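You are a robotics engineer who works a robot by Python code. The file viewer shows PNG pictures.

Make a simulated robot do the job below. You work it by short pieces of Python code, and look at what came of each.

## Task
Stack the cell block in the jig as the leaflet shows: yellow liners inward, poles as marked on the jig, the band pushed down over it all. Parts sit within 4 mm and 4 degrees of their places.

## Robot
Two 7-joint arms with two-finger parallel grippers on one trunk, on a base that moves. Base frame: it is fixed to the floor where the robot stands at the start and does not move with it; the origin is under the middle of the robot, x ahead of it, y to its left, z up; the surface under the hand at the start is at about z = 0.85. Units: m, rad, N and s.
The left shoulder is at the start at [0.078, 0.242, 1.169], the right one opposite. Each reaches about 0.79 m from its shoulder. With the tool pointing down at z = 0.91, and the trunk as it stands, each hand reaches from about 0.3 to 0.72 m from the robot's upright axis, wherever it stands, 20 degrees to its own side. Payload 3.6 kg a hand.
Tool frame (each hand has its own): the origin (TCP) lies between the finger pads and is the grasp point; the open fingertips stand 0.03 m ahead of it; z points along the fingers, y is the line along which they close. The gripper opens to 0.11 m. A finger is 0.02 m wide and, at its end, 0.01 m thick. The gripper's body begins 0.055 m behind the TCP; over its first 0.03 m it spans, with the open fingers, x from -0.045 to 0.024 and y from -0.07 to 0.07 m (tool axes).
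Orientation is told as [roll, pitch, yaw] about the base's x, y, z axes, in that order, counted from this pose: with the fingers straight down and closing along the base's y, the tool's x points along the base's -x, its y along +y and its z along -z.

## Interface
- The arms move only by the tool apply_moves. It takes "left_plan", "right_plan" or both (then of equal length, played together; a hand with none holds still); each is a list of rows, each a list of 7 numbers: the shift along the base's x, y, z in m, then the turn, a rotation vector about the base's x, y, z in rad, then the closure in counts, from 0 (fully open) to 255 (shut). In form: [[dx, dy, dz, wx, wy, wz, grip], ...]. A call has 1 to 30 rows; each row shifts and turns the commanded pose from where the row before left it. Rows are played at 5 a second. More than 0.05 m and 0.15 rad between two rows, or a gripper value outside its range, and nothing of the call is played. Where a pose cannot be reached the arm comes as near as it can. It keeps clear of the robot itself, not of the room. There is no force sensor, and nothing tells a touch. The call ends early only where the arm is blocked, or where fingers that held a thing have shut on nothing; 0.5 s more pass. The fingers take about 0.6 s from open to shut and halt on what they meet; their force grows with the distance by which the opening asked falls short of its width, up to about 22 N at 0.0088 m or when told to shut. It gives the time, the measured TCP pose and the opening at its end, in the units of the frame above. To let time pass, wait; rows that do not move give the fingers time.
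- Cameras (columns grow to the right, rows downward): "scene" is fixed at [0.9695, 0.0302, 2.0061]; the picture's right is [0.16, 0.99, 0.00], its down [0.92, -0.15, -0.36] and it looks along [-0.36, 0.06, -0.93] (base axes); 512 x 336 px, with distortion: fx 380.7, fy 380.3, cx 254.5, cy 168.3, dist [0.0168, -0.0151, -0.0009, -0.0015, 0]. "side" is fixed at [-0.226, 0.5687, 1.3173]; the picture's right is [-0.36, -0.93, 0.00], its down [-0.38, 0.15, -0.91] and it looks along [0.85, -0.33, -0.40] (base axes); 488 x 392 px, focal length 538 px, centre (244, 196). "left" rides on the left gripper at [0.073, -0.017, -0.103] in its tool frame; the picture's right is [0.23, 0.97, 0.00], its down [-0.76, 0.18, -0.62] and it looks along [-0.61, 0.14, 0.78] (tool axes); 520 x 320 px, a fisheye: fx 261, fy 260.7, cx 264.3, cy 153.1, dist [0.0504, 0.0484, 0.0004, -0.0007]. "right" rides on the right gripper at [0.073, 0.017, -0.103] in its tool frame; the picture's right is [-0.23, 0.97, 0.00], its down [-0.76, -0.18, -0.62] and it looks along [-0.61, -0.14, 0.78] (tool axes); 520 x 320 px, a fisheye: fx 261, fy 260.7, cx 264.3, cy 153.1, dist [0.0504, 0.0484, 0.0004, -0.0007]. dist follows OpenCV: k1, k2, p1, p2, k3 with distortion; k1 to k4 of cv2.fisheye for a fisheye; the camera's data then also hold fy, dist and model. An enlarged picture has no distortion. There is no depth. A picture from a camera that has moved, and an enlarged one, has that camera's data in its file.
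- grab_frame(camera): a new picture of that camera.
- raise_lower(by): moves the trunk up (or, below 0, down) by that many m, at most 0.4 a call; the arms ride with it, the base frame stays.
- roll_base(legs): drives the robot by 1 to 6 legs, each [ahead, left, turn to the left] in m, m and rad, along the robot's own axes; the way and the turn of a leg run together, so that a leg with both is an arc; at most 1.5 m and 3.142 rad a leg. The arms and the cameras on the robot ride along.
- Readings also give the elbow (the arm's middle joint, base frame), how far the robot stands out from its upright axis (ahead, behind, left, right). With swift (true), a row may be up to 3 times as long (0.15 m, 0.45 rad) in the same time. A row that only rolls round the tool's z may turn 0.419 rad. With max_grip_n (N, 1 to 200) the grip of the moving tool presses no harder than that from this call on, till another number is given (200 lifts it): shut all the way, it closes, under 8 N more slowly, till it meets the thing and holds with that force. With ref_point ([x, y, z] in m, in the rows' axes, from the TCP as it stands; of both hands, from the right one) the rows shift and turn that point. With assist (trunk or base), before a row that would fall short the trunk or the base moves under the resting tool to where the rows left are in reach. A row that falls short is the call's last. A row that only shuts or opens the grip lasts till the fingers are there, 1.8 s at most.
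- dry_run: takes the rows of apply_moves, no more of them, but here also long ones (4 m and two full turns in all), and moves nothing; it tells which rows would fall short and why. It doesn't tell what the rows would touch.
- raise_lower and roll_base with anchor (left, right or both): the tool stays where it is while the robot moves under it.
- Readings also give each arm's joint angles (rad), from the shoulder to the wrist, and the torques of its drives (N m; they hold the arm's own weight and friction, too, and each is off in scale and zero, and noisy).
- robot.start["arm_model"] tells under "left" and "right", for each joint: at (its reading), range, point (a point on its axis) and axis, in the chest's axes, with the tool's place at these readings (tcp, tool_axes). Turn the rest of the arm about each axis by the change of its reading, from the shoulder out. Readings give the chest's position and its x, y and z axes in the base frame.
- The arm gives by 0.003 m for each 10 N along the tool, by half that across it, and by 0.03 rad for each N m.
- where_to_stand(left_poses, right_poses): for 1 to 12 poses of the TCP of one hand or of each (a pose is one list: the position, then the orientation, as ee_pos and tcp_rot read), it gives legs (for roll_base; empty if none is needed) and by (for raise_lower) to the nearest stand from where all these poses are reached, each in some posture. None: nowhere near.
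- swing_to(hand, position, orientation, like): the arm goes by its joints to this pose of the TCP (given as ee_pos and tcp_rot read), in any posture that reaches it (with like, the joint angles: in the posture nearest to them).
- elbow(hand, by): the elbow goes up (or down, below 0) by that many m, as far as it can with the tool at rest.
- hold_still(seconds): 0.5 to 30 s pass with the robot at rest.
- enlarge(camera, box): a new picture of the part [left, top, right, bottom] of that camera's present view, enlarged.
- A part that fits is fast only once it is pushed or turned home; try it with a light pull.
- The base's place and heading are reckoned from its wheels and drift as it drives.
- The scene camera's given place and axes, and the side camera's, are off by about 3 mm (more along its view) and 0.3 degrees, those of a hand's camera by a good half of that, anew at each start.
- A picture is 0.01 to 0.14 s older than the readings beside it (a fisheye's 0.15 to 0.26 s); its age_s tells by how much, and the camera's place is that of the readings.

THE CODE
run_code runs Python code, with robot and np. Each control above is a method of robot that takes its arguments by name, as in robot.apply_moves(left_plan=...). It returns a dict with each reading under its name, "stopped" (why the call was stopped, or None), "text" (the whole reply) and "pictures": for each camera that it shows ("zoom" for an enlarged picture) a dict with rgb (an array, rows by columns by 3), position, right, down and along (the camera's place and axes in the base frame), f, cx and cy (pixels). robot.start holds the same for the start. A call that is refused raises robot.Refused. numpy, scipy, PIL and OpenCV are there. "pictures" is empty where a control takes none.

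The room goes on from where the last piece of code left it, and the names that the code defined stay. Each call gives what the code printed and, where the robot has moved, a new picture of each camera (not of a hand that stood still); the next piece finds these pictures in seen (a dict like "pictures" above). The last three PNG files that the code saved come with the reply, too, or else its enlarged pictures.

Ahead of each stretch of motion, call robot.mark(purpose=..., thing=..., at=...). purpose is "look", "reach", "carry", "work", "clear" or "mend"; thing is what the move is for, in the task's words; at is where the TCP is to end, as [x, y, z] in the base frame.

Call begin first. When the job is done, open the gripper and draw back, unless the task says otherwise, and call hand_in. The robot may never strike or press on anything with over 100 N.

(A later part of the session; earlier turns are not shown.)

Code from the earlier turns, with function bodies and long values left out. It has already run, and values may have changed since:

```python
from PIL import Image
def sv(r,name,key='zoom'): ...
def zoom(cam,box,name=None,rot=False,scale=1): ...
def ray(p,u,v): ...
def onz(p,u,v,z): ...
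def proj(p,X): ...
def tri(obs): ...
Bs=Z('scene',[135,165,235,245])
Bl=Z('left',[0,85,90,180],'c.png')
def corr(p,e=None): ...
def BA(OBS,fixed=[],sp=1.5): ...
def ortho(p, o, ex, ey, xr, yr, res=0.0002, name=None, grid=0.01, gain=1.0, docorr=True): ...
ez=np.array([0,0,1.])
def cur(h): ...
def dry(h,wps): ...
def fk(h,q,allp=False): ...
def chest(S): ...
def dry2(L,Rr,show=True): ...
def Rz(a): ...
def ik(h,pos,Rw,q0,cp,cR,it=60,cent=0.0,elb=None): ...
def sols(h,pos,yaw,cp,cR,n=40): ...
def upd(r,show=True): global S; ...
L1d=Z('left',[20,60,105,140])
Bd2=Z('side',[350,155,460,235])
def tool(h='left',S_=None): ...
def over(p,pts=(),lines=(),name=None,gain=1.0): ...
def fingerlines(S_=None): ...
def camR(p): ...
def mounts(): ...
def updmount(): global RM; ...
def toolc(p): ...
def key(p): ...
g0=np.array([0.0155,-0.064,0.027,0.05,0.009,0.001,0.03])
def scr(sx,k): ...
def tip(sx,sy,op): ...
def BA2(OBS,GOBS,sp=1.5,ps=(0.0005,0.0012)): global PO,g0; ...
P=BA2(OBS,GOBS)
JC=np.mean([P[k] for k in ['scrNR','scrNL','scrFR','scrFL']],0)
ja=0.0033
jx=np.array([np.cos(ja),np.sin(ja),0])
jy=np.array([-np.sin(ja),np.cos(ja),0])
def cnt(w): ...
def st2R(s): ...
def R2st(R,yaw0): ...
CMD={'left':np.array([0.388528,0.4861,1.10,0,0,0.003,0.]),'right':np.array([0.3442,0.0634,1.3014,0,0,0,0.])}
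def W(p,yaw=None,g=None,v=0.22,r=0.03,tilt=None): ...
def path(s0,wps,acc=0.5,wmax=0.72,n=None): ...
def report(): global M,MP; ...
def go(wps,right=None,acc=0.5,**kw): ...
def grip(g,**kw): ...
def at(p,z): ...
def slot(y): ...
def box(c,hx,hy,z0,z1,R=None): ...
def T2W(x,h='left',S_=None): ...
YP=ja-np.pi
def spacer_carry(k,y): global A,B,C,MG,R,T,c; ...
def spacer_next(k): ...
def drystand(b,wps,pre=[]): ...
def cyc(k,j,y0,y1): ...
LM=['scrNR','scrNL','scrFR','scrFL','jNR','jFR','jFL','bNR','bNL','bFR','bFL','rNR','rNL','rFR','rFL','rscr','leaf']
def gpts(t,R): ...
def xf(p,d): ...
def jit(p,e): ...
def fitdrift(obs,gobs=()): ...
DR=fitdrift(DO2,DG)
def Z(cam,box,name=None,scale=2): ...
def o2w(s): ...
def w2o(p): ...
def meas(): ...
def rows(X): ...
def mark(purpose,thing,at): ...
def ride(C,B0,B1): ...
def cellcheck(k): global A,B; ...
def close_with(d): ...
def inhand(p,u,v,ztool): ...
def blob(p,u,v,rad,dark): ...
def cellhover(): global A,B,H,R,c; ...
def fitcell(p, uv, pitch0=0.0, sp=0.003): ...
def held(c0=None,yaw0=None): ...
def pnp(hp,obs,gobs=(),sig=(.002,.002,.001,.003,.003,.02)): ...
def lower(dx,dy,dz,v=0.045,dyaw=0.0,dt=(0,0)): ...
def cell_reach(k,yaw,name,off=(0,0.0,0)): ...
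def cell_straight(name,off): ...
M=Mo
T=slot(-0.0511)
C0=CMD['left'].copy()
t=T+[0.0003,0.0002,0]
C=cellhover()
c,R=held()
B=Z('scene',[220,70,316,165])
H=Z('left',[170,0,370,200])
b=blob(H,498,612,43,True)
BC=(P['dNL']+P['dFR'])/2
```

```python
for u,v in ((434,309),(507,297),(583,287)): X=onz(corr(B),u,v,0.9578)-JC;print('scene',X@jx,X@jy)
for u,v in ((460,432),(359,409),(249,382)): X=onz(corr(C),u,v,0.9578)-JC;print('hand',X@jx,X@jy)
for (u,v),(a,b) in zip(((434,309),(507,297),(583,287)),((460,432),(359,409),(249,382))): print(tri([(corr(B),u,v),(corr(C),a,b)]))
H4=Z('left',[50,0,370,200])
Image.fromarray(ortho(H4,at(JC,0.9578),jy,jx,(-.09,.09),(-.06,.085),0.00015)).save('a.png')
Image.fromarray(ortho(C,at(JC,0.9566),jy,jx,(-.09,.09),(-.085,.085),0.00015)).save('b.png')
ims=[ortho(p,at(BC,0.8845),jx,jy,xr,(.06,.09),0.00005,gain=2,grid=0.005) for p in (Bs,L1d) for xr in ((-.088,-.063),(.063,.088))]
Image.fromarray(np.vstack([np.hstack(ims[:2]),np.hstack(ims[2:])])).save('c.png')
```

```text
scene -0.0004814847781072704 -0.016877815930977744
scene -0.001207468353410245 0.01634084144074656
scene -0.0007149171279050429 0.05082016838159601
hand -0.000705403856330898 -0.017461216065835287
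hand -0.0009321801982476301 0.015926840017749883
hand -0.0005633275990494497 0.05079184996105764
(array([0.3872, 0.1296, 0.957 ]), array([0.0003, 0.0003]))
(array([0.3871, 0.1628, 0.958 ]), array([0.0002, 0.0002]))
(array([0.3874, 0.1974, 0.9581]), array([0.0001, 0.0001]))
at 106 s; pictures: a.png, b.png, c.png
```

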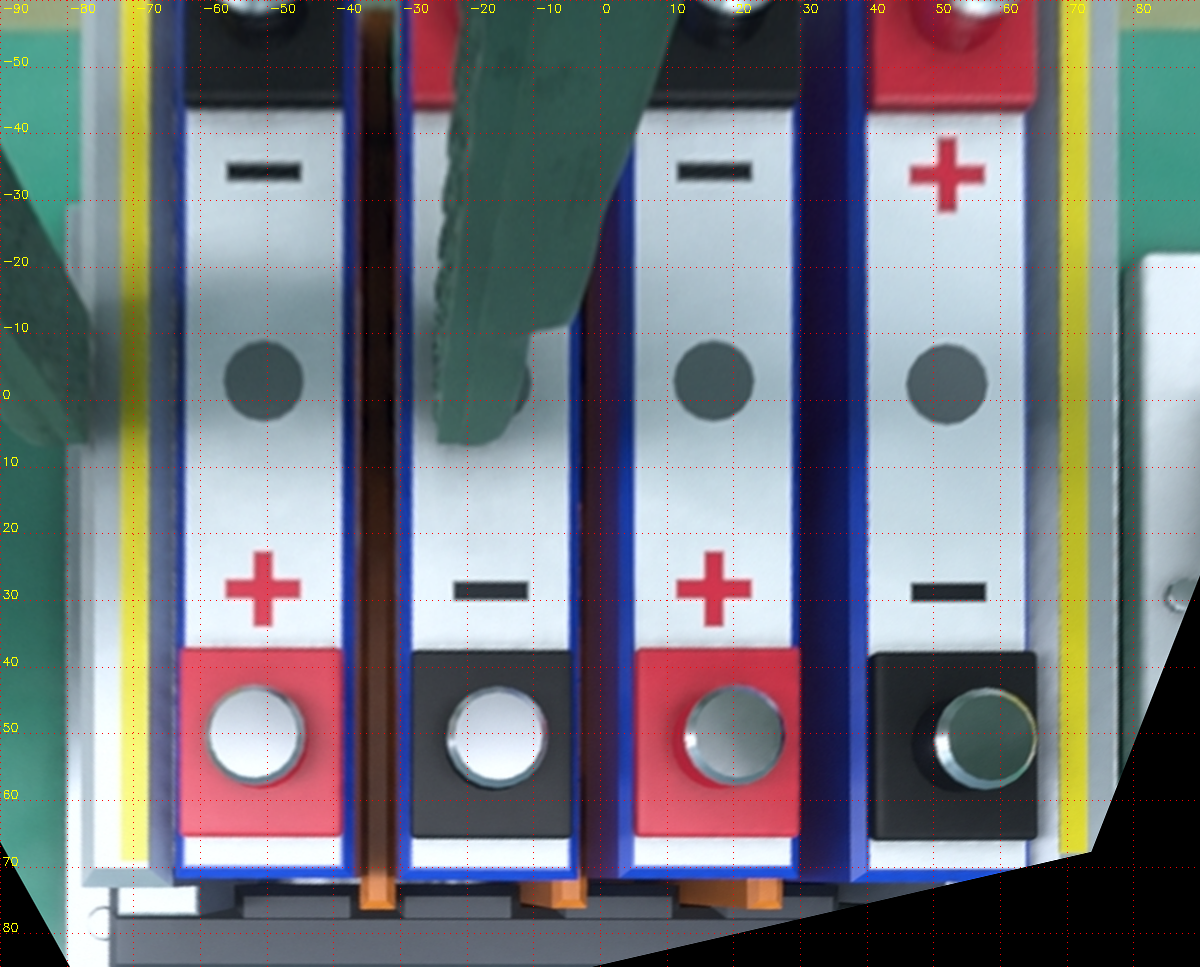

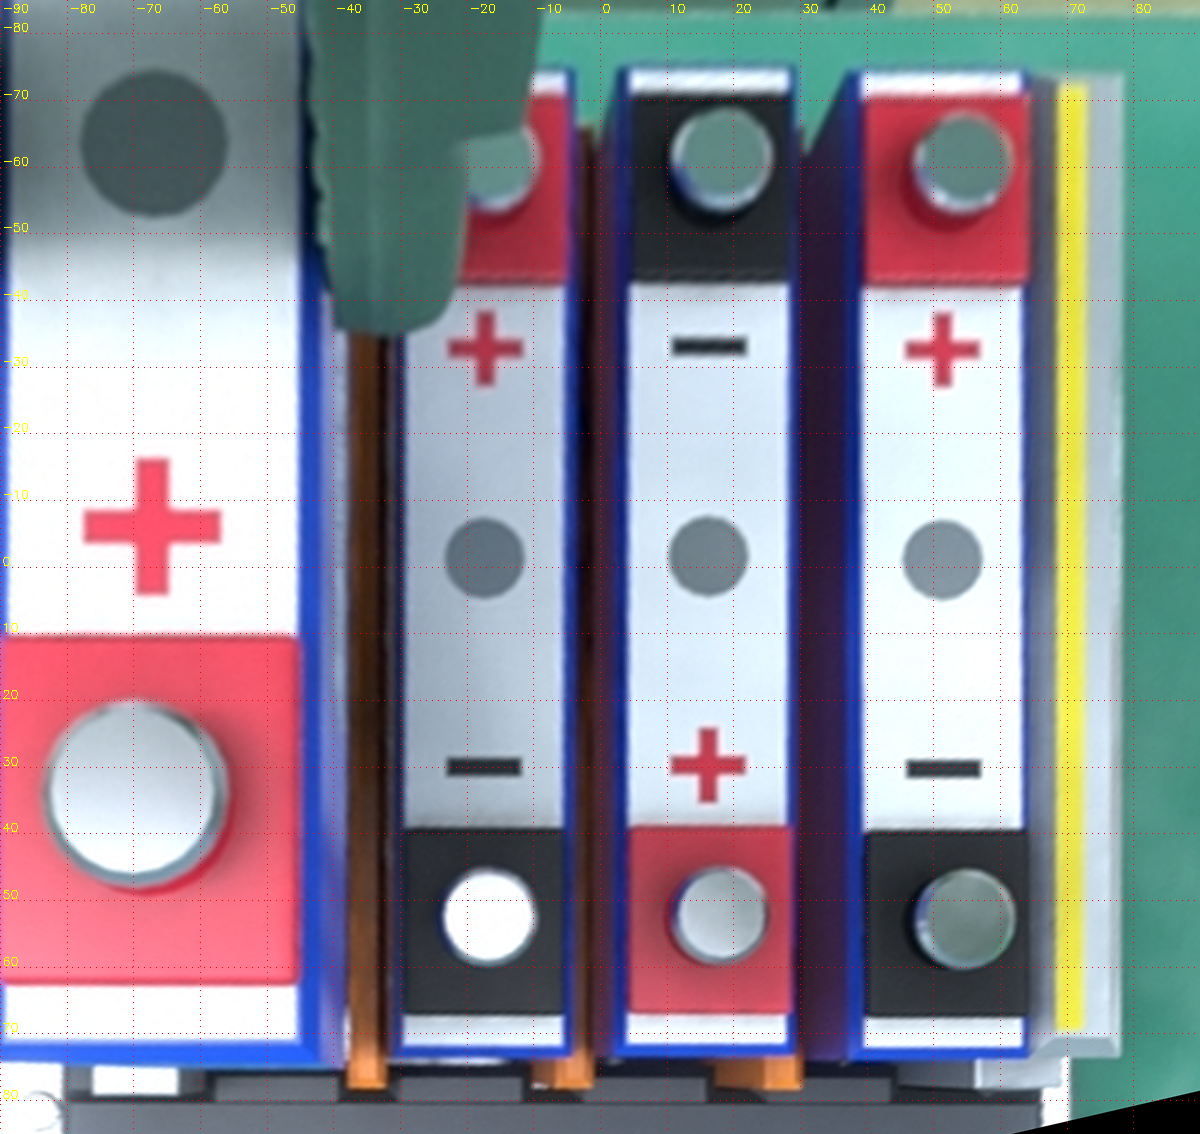

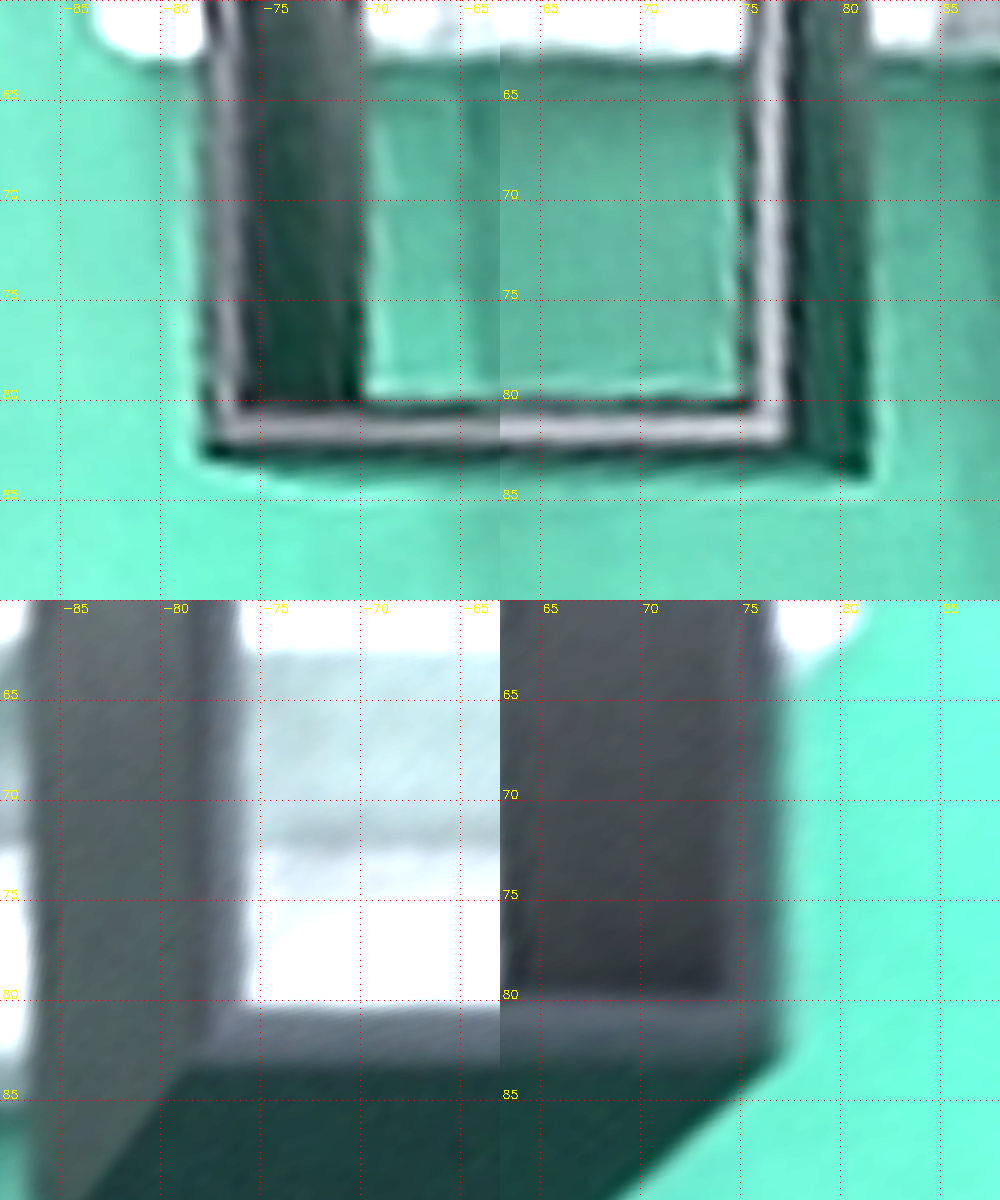

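```python
YB=ja-np.pi/2
TAB=BC+jy*0.0945;JT=slot(0.0945);JR=slot(-0.091)
pre=[list(at(CMD['left'],1.04))+[YP],[0.60,0.04,1.03,YB]]
seq=[[0.60,0.04,1.03,YB],list(at(TAB,0.95))+[YB],list(at(TAB,0.892))+[YB],list(at(TAB,0.95))+[YB],[0.61,0.22,1.02,YB],list(at(JT,1.02))+[YB],list(at(JT,0.955))+[YB],list(at(JT,1.02))+[YB],list(at(JR,1.02))+[YB],list(at(JR,.975))+[YB],list(at(JR,1.05))+[YB],[0.45,0.3,1.15,YB]]
for b in ([.05,-.03,-.3],[.03,-.01,-.4],[.04,-0.0,-.4],[.02,-.03,-.4],[.03,-.03,-.4],[.03,0.01,-.4],[0.0,0.0,-.5]):
    print(b,np.array(b[:2])+Rz(b[2])[:2,:2]@[0.036,0.245],drystand(b,seq,pre))
```

```text
[0.05, -0.03, -0.3] [0.1568 0.1934] every row is in reach
[0.03, -0.01, -0.4] [0.1586 0.2016] every row is in reach
[0.04, -0.0, -0.4] [0.1686 0.2116] every row is in reach
[0.02, -0.03, -0.4] [0.1486 0.1816] every row is in reach
[0.03, -0.03, -0.4] [0.1586 0.1816] every row is in reach
[0.03, 0.01, -0.4] [0.1586 0.2216] every row is in reach
[0.0, 0.0, -0.5] [0.1491 0.1977] every row is in reach
at 106 s; pictures: scene, side
```

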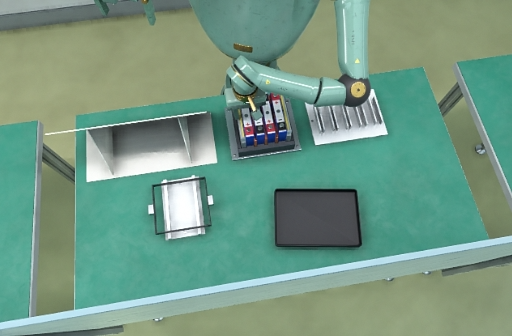

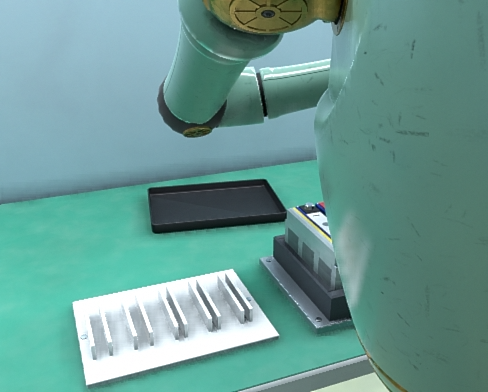

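```python
C0=CMD['left'].copy()
mark('reach','band',at(TAB,0.892))
go([W(at(C0,1.005),v=0.12,r=0.003),W(at(C0,1.035),v=0.15,r=0.025),W([0.53,0.10,1.03],YB-0.65,r=0.04,tilt=[0,0]),W([0.615,0.04,1.01],YB,g=cnt(0.052))])
E0=Z('left',[90,0,420,200]);Mpre=M.copy()
A=Z('scene',[220,80,306,165],'a.png')
r=upd(robot.roll_base(legs=[[0.0377,-0.188,0.0]],anchor='left'));print(r['text'])
report()
E1=Z('left',[20,0,420,200]);over(E1,[P[n] for n in LM+['dNL','dFL','dFR','tLNo','tLFo','dscrF','dscrN']],[],'c.png',1.1)
```

```text
t 109.6 stopped None L [0.6169, 0.0434, 1.0107] [-0.002, 0.003, -1.558] open 0.0497 q [1.23, 0.188, -1.227, 1.023, 1.731, -1.929, 0.227] elb [0.475, 0.2974, 1.2091]
   tq [17.99, -0.31, 4.97, 2.63, -0.1, -0.01, -0.03] chest [0.0846, 0.1642, 1.3216] base [0.0675, 0.1733, -0.397]
   rows 14
   meas [ 0.6153  0.0393  1.0098  0.0024  0.0015 -1.5654] err mm [ 0.3 -0.7 -0.2] mrad [2.4 1.5 2.1]
t 114.1 stopped None L [0.6152, 0.0444, 1.0089] [0.0, -0.001, -1.558] open 0.0497 q [1.115, 0.703, -1.141, 1.401, 1.806, -1.93, 0.075] elb [0.441, 0.2757, 1.2072]
   tq [15.77, 3.43, 5.8, 2.0, -0.02, -0.04, -0.03] chest [0.0468, -0.021, 1.3213] base [0.0259, -0.0143, -0.395]
time: 114.1
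left_ee_pos: [0.6152, 0.0444, 1.0089]
left_tcp_rot: [0.0, -0.001, -1.558]
left_opening: 0.0497
left_joint angles: [1.115, 0.703, -1.141, 1.401, 1.806, -1.93, 0.075]
left_joint torques: [15.77, 3.43, 5.8, 2.0, -0.02, -0.04, -0.03]
left_elbow: [0.441, 0.2757, 1.2072]
right_ee_pos: [0.2104, -0.3498, 1.3003]
right_tcp_rot: [-0.002, 0.003, -0.394]
right_opening: 0.11
right_joint angles: [2.396, 1.045, -1.789, 2.26, -1.691, 2.079, -2.641]
right_joint torques: [11.62, -4.99, 3.23, -4.03, -0.08, -0.12, -0.03]
right_elbow: [-0.0034, -0.5413, 1.4407]
trunk travel left (down, up): [-0.435, 0.328]
robot x, y, heading: [0.0259, -0.0143, -0.395]
stands out: [0.581, 0.323, 0.5, 0.562]
chest position: [0.0468, -0.021, 1.3213]
chest axes: [[0.9216, -0.3844, -0.0542], [0.385, 0.9229, -0.0005], [0.0502, -0.0204, 0.9985]]
   meas [ 0.614   0.0397  1.0088 -0.0004  0.0004 -1.5675] err mm [-1.  -0.3 -1.2] mrad [-0.4  0.4 -0. ]
at 114 s; pictures: scene, right, left, side, a.png, c.png
```

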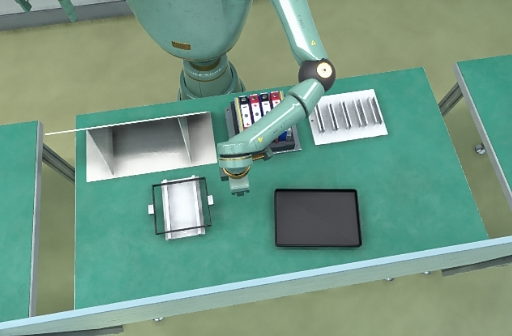

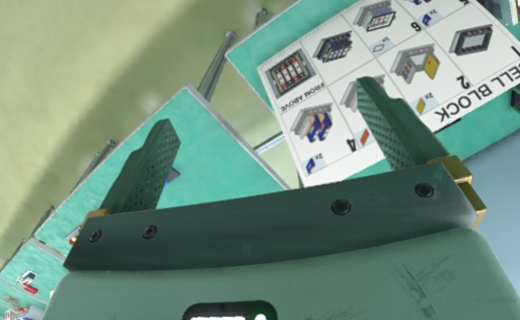

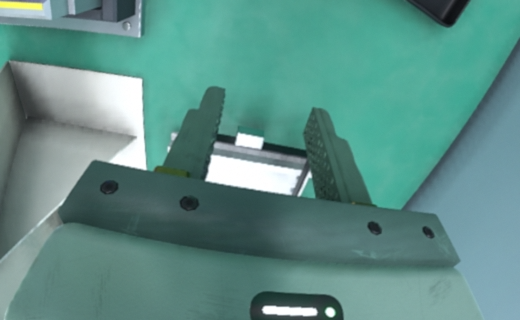

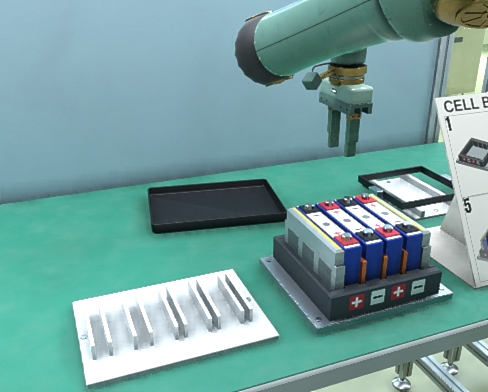

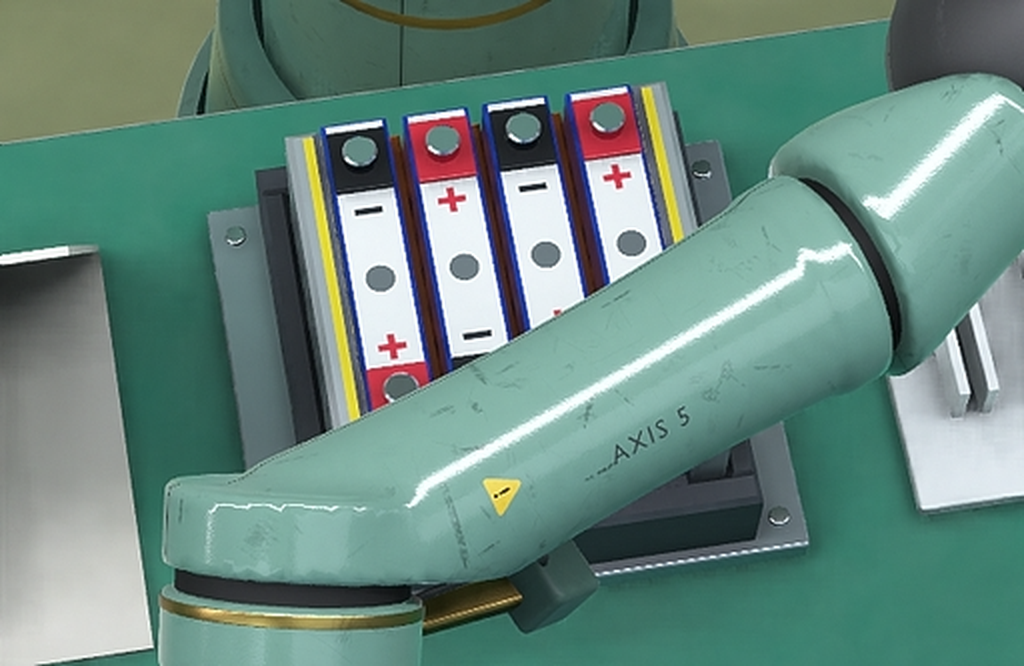

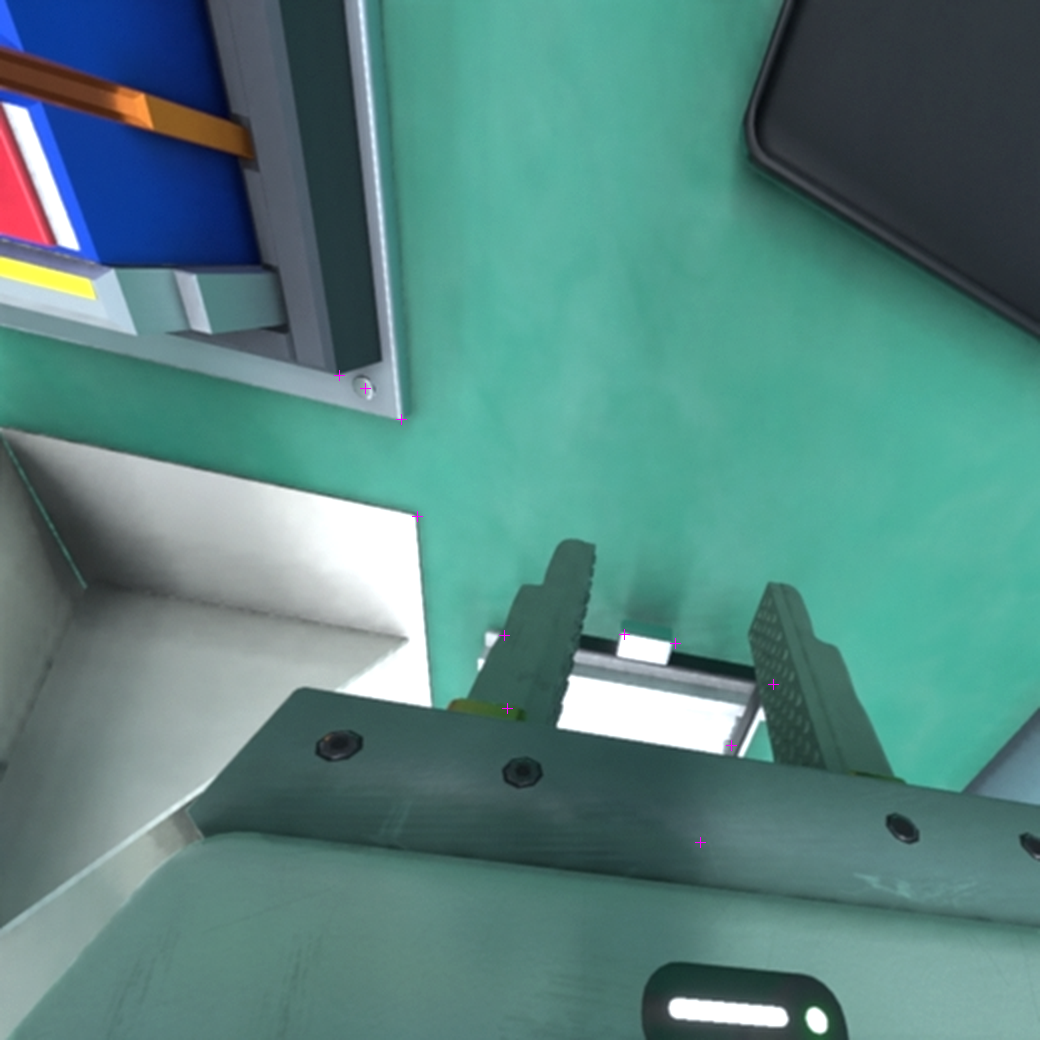

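```python
E2=Z('left',[215,110,305,185]);E3=Z('left',[90,0,180,100]);E4=Z('side',[300,60,400,165])
LB=['dNL','dFL','dFR','tLNo','tLFo','dscrF','dscrN']
over(E2,[P[n] for n in LB],box(BC+jy*0.091,.015,.008,-.0148,0),'a.png');over(E3,[P[n] for n in LM],[],'b.png')
t,R=toolc(E2);over(E4,gpts(t,R)[:4],fingerlines(),'c.png',1.3)
print(proj(corr(E4),gpts(t,R)[:4]))
```

```text
[[471.04   371.1297]
 [425.1128 350.2814]
 [320.4069 302.751 ]
 [279.8052 284.3201]]
at 114 s; pictures: a.png, b.png, c.png
```

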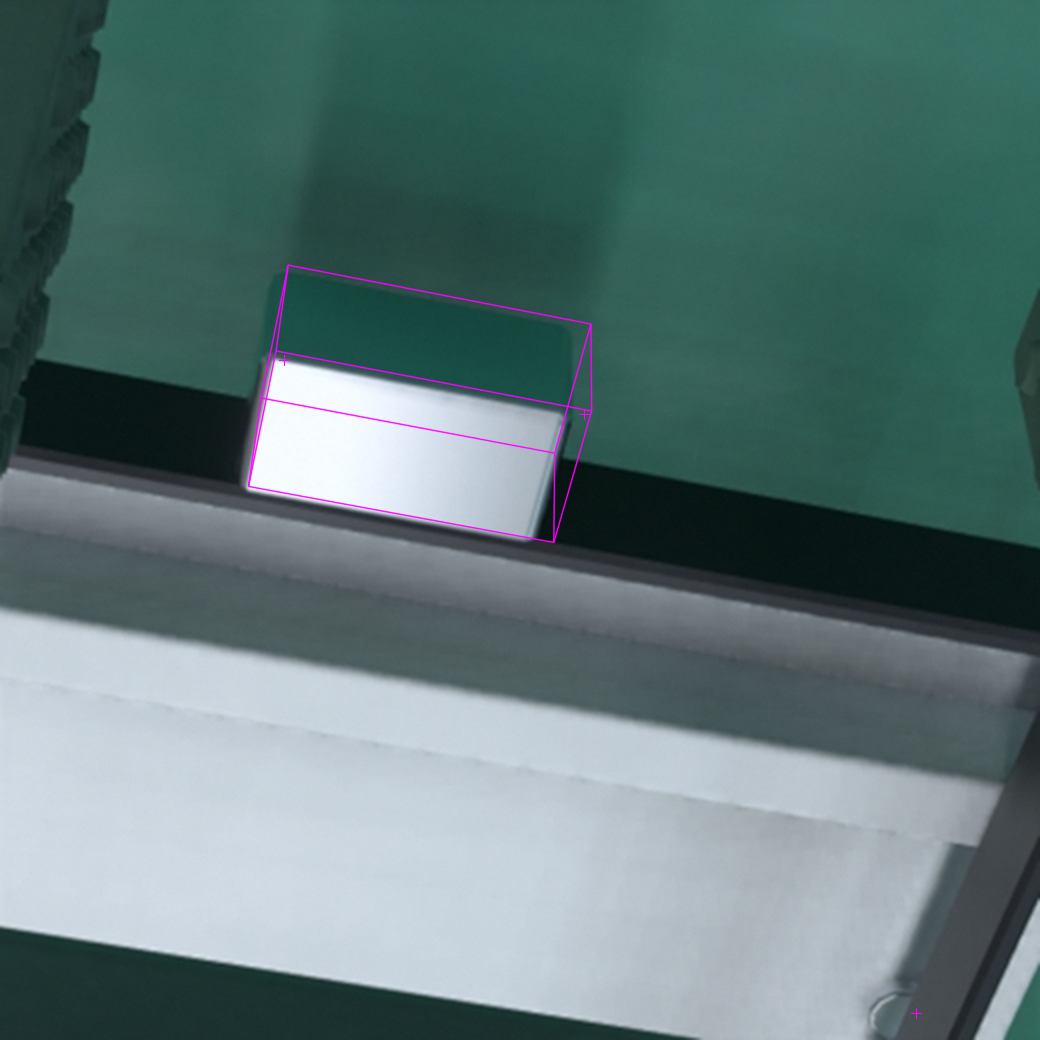

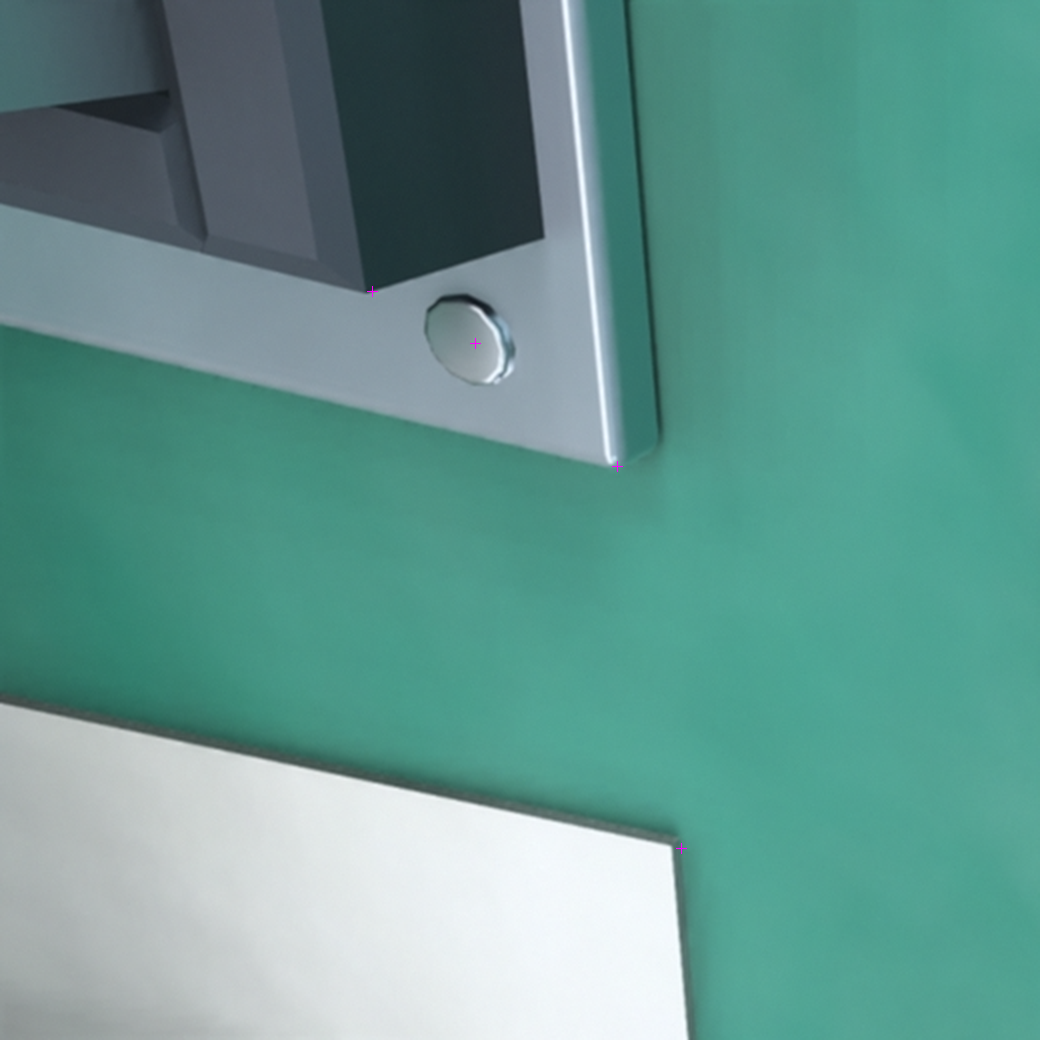

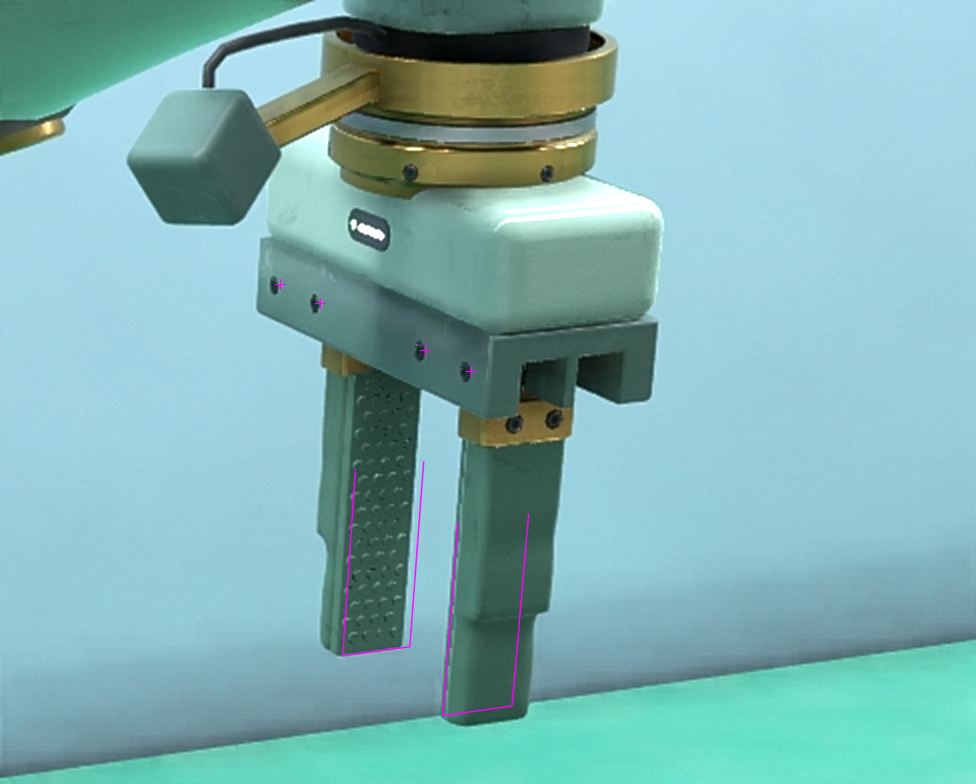

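```python
o1=[(E3,366,291,P['jFR']),(E3,466,342,P['scrFR']),(E3,612,464,P['bFR']),(E3,672,846,P['leaf']),(E2,414,385,BC+jy*0.0985),(E2,389,516,BC+jy*0.083)]
g1=[(E4,465,371,scr(1,-2)(g0)),(E4,419,351,scr(1,-1)(g0)),(E4,315,303,scr(1,1)(g0)),(E4,274,285,scr(1,2)(g0))]
m,_=pnp(E2,o1,g1)
DR=DR+np.array([m[0]-M[0],m[1]-M[1],0]);print(DR)
CMD['left'][:2]+=m[:2]-M[:2];report()
TAB=BC+jy*0.0948
mark('reach','band',at(TAB,0.892))
go([W(at(TAB,0.965),YB,v=0.15,r=0.03),W(at(TAB,0.924),v=0.08)])
def tabcheck():
    global A,B,C
    A=Z('side',[345,130,455,235]);B=Z('left',[170,20,370,200]);C=Z('left',[60,0,460,200])
    over(A,[],fingerlines(),'a.png',1.2);over(B,[],box(BC+jy*0.091,.015,.008,-.0148,0)+fingerlines(),'b.png',1.2);over(C,[P[n] for n in LM+LB],[],'c.png',1.2)
tabcheck()
```

```text
e [ 0.0007  0.0011  0.     -0.003  -0.0004  0.0047] res [-1.2 -0.1  1.2 -0.5 -1.6  0.5  0.5 -0.4  3.7  1.4 -0.9 -0.3  0.7  0.1  0.5 -0.7 -0.7 -0.2 -0.6 -0.6] 
pose [ 0.6145  0.0403  1.0087 -0.003   0.0002 -1.5633] 
M    [ 0.614   0.0397  1.0088 -0.0004  0.0004 -1.5675]
[-0.0007  0.002  -0.0087]
   meas [ 0.6145  0.0403  1.0088 -0.0004  0.0004 -1.5675] err mm [-1.  -0.3 -1.2] mrad [-0.4  0.4  0. ]
t 115.8 stopped None L [0.6196, -0.0445, 0.9241] [-0.002, 0.001, -1.562] open 0.0497 q [1.072, 0.351, -1.173, 0.958, 1.564, -1.707, -0.101] elb [0.4311, 0.1698, 1.1725]
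   tq [17.33, 1.24, 4.6, 2.7, -0.12, 0.05, 0.01] chest [0.0474, -0.0216, 1.3218] base [0.0259, -0.0142, -0.395]
   rows 7
   meas [ 0.6183 -0.0482  0.923   0.0012  0.0012 -1.5693] err mm [-0.5 -0.7 -1. ] mrad [ 1.2  1.2 -1.8]
at 116 s; pictures: scene, left, side, a.png, b.png, c.png
```

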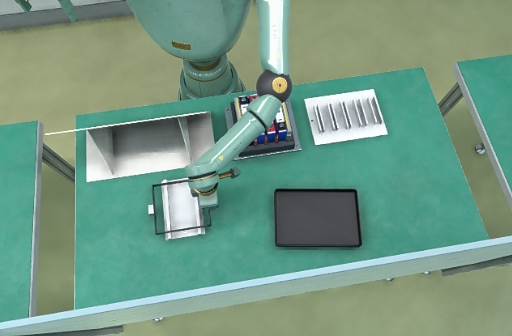

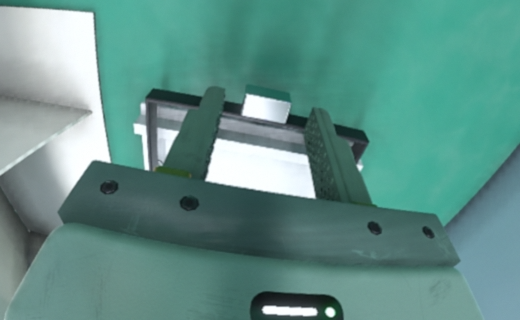

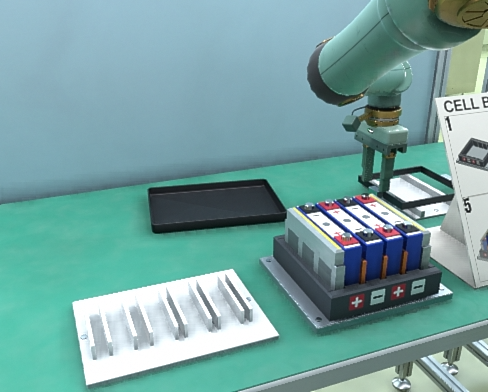

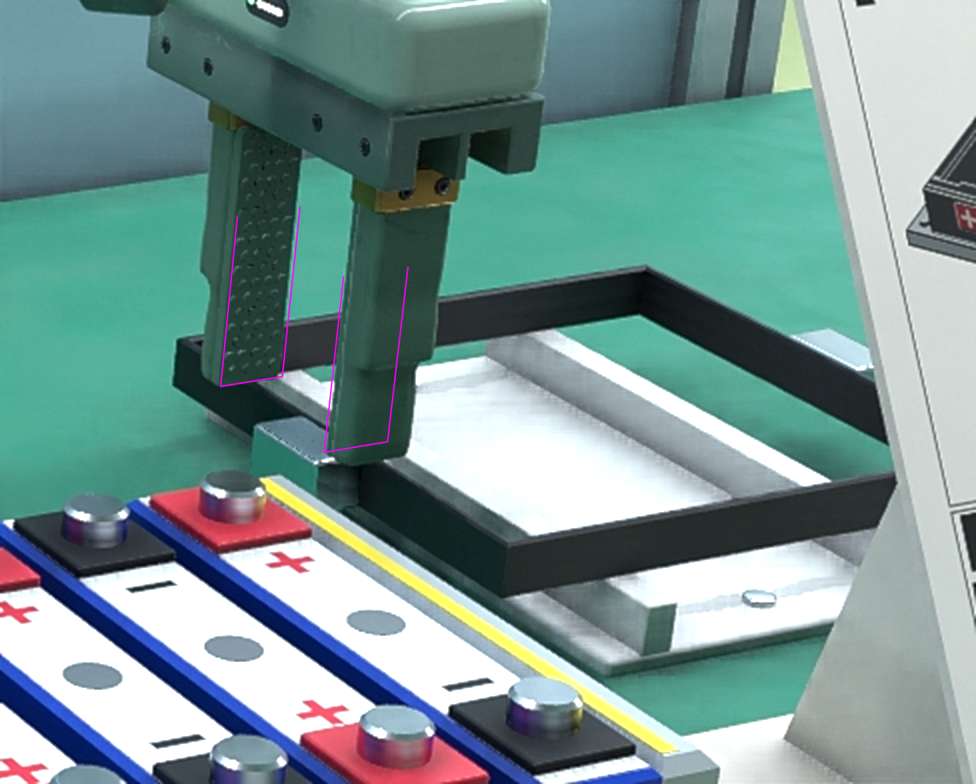

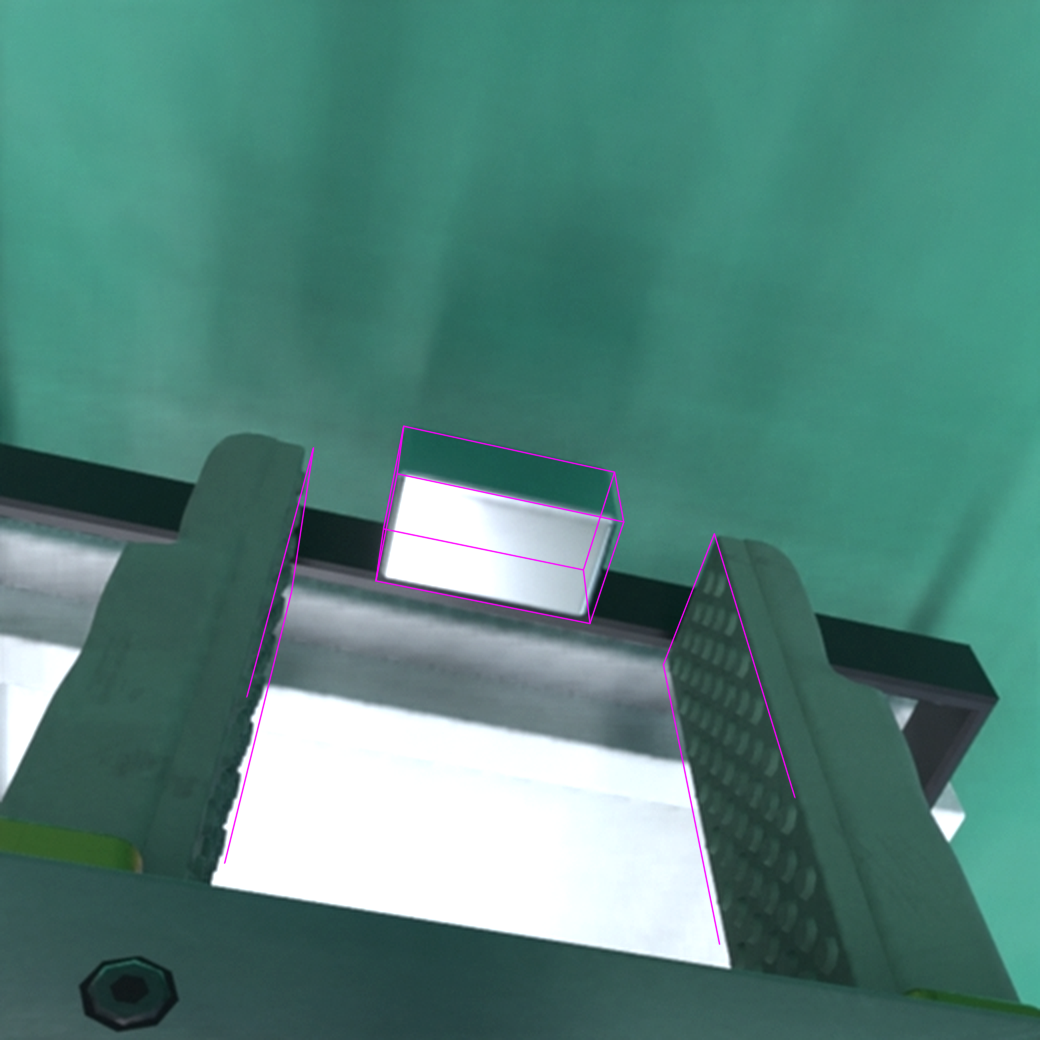

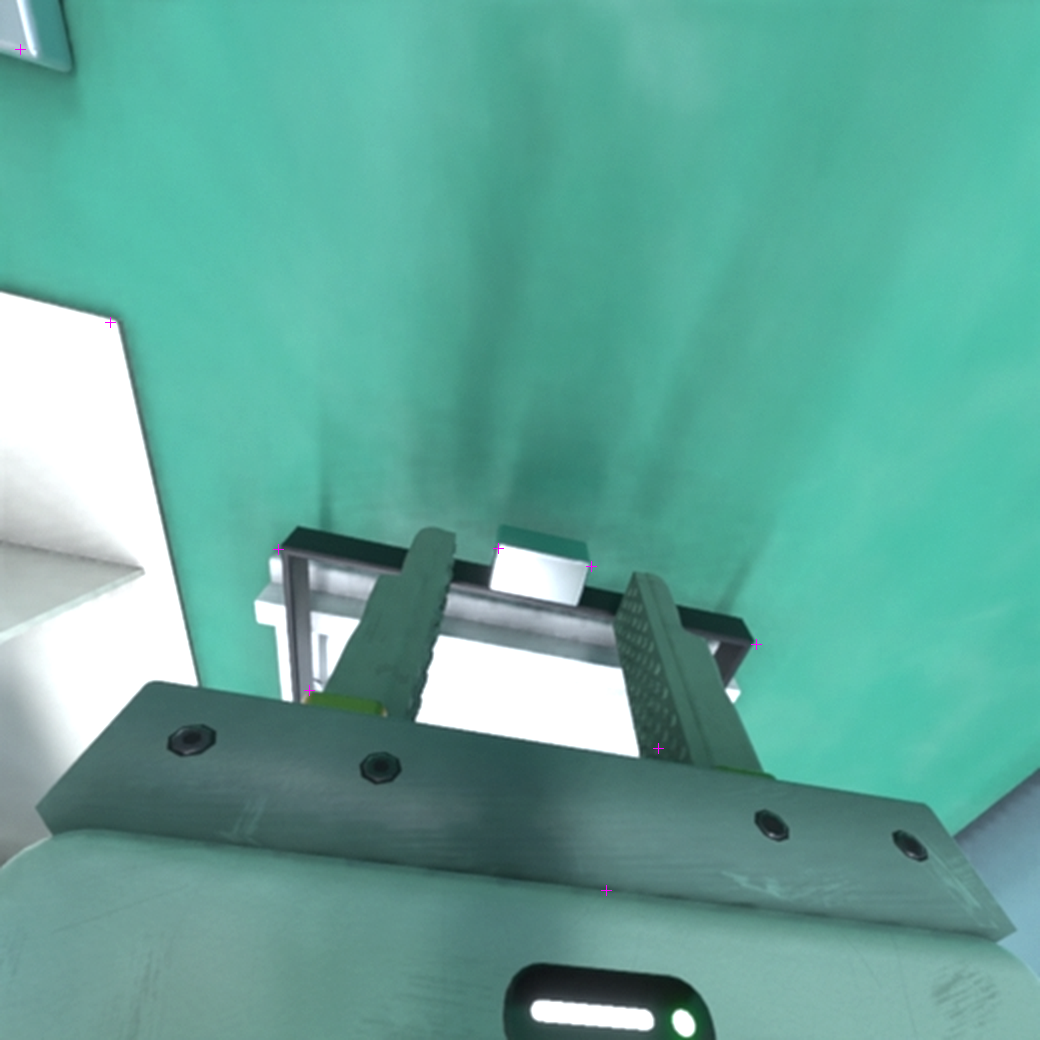

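```python
C0=CMD['left'].copy()
go([W(C0[:3]+[0.0003,0.0008,-0.005],v=0.04,r=0.001),W(C0[:3]+[0.0003,0.0008,-0.031],v=0.05)])
tabcheck()
```

```text
t 117.0 stopped None L [0.62, -0.0419, 0.8911] [0.0, 0.001, -1.562] open 0.0497 q [1.038, 0.305, -1.173, 0.848, 1.503, -1.609, -0.192] elb [0.4243, 0.1554, 1.1635]
   tq [17.74, 1.2, 3.83, 2.85, -0.12, -0.01, 0.06] chest [0.0474, -0.0217, 1.3218] base [0.0259, -0.0142, -0.395]
   rows 4
   meas [ 0.6186 -0.0467  0.8915  0.0009  0.0002 -1.5699] err mm [-0.5  0.1 -1.5] mrad [ 0.9  0.2 -2.4]
at 117 s; pictures: scene, left, side, a.png, b.png, c.png
```

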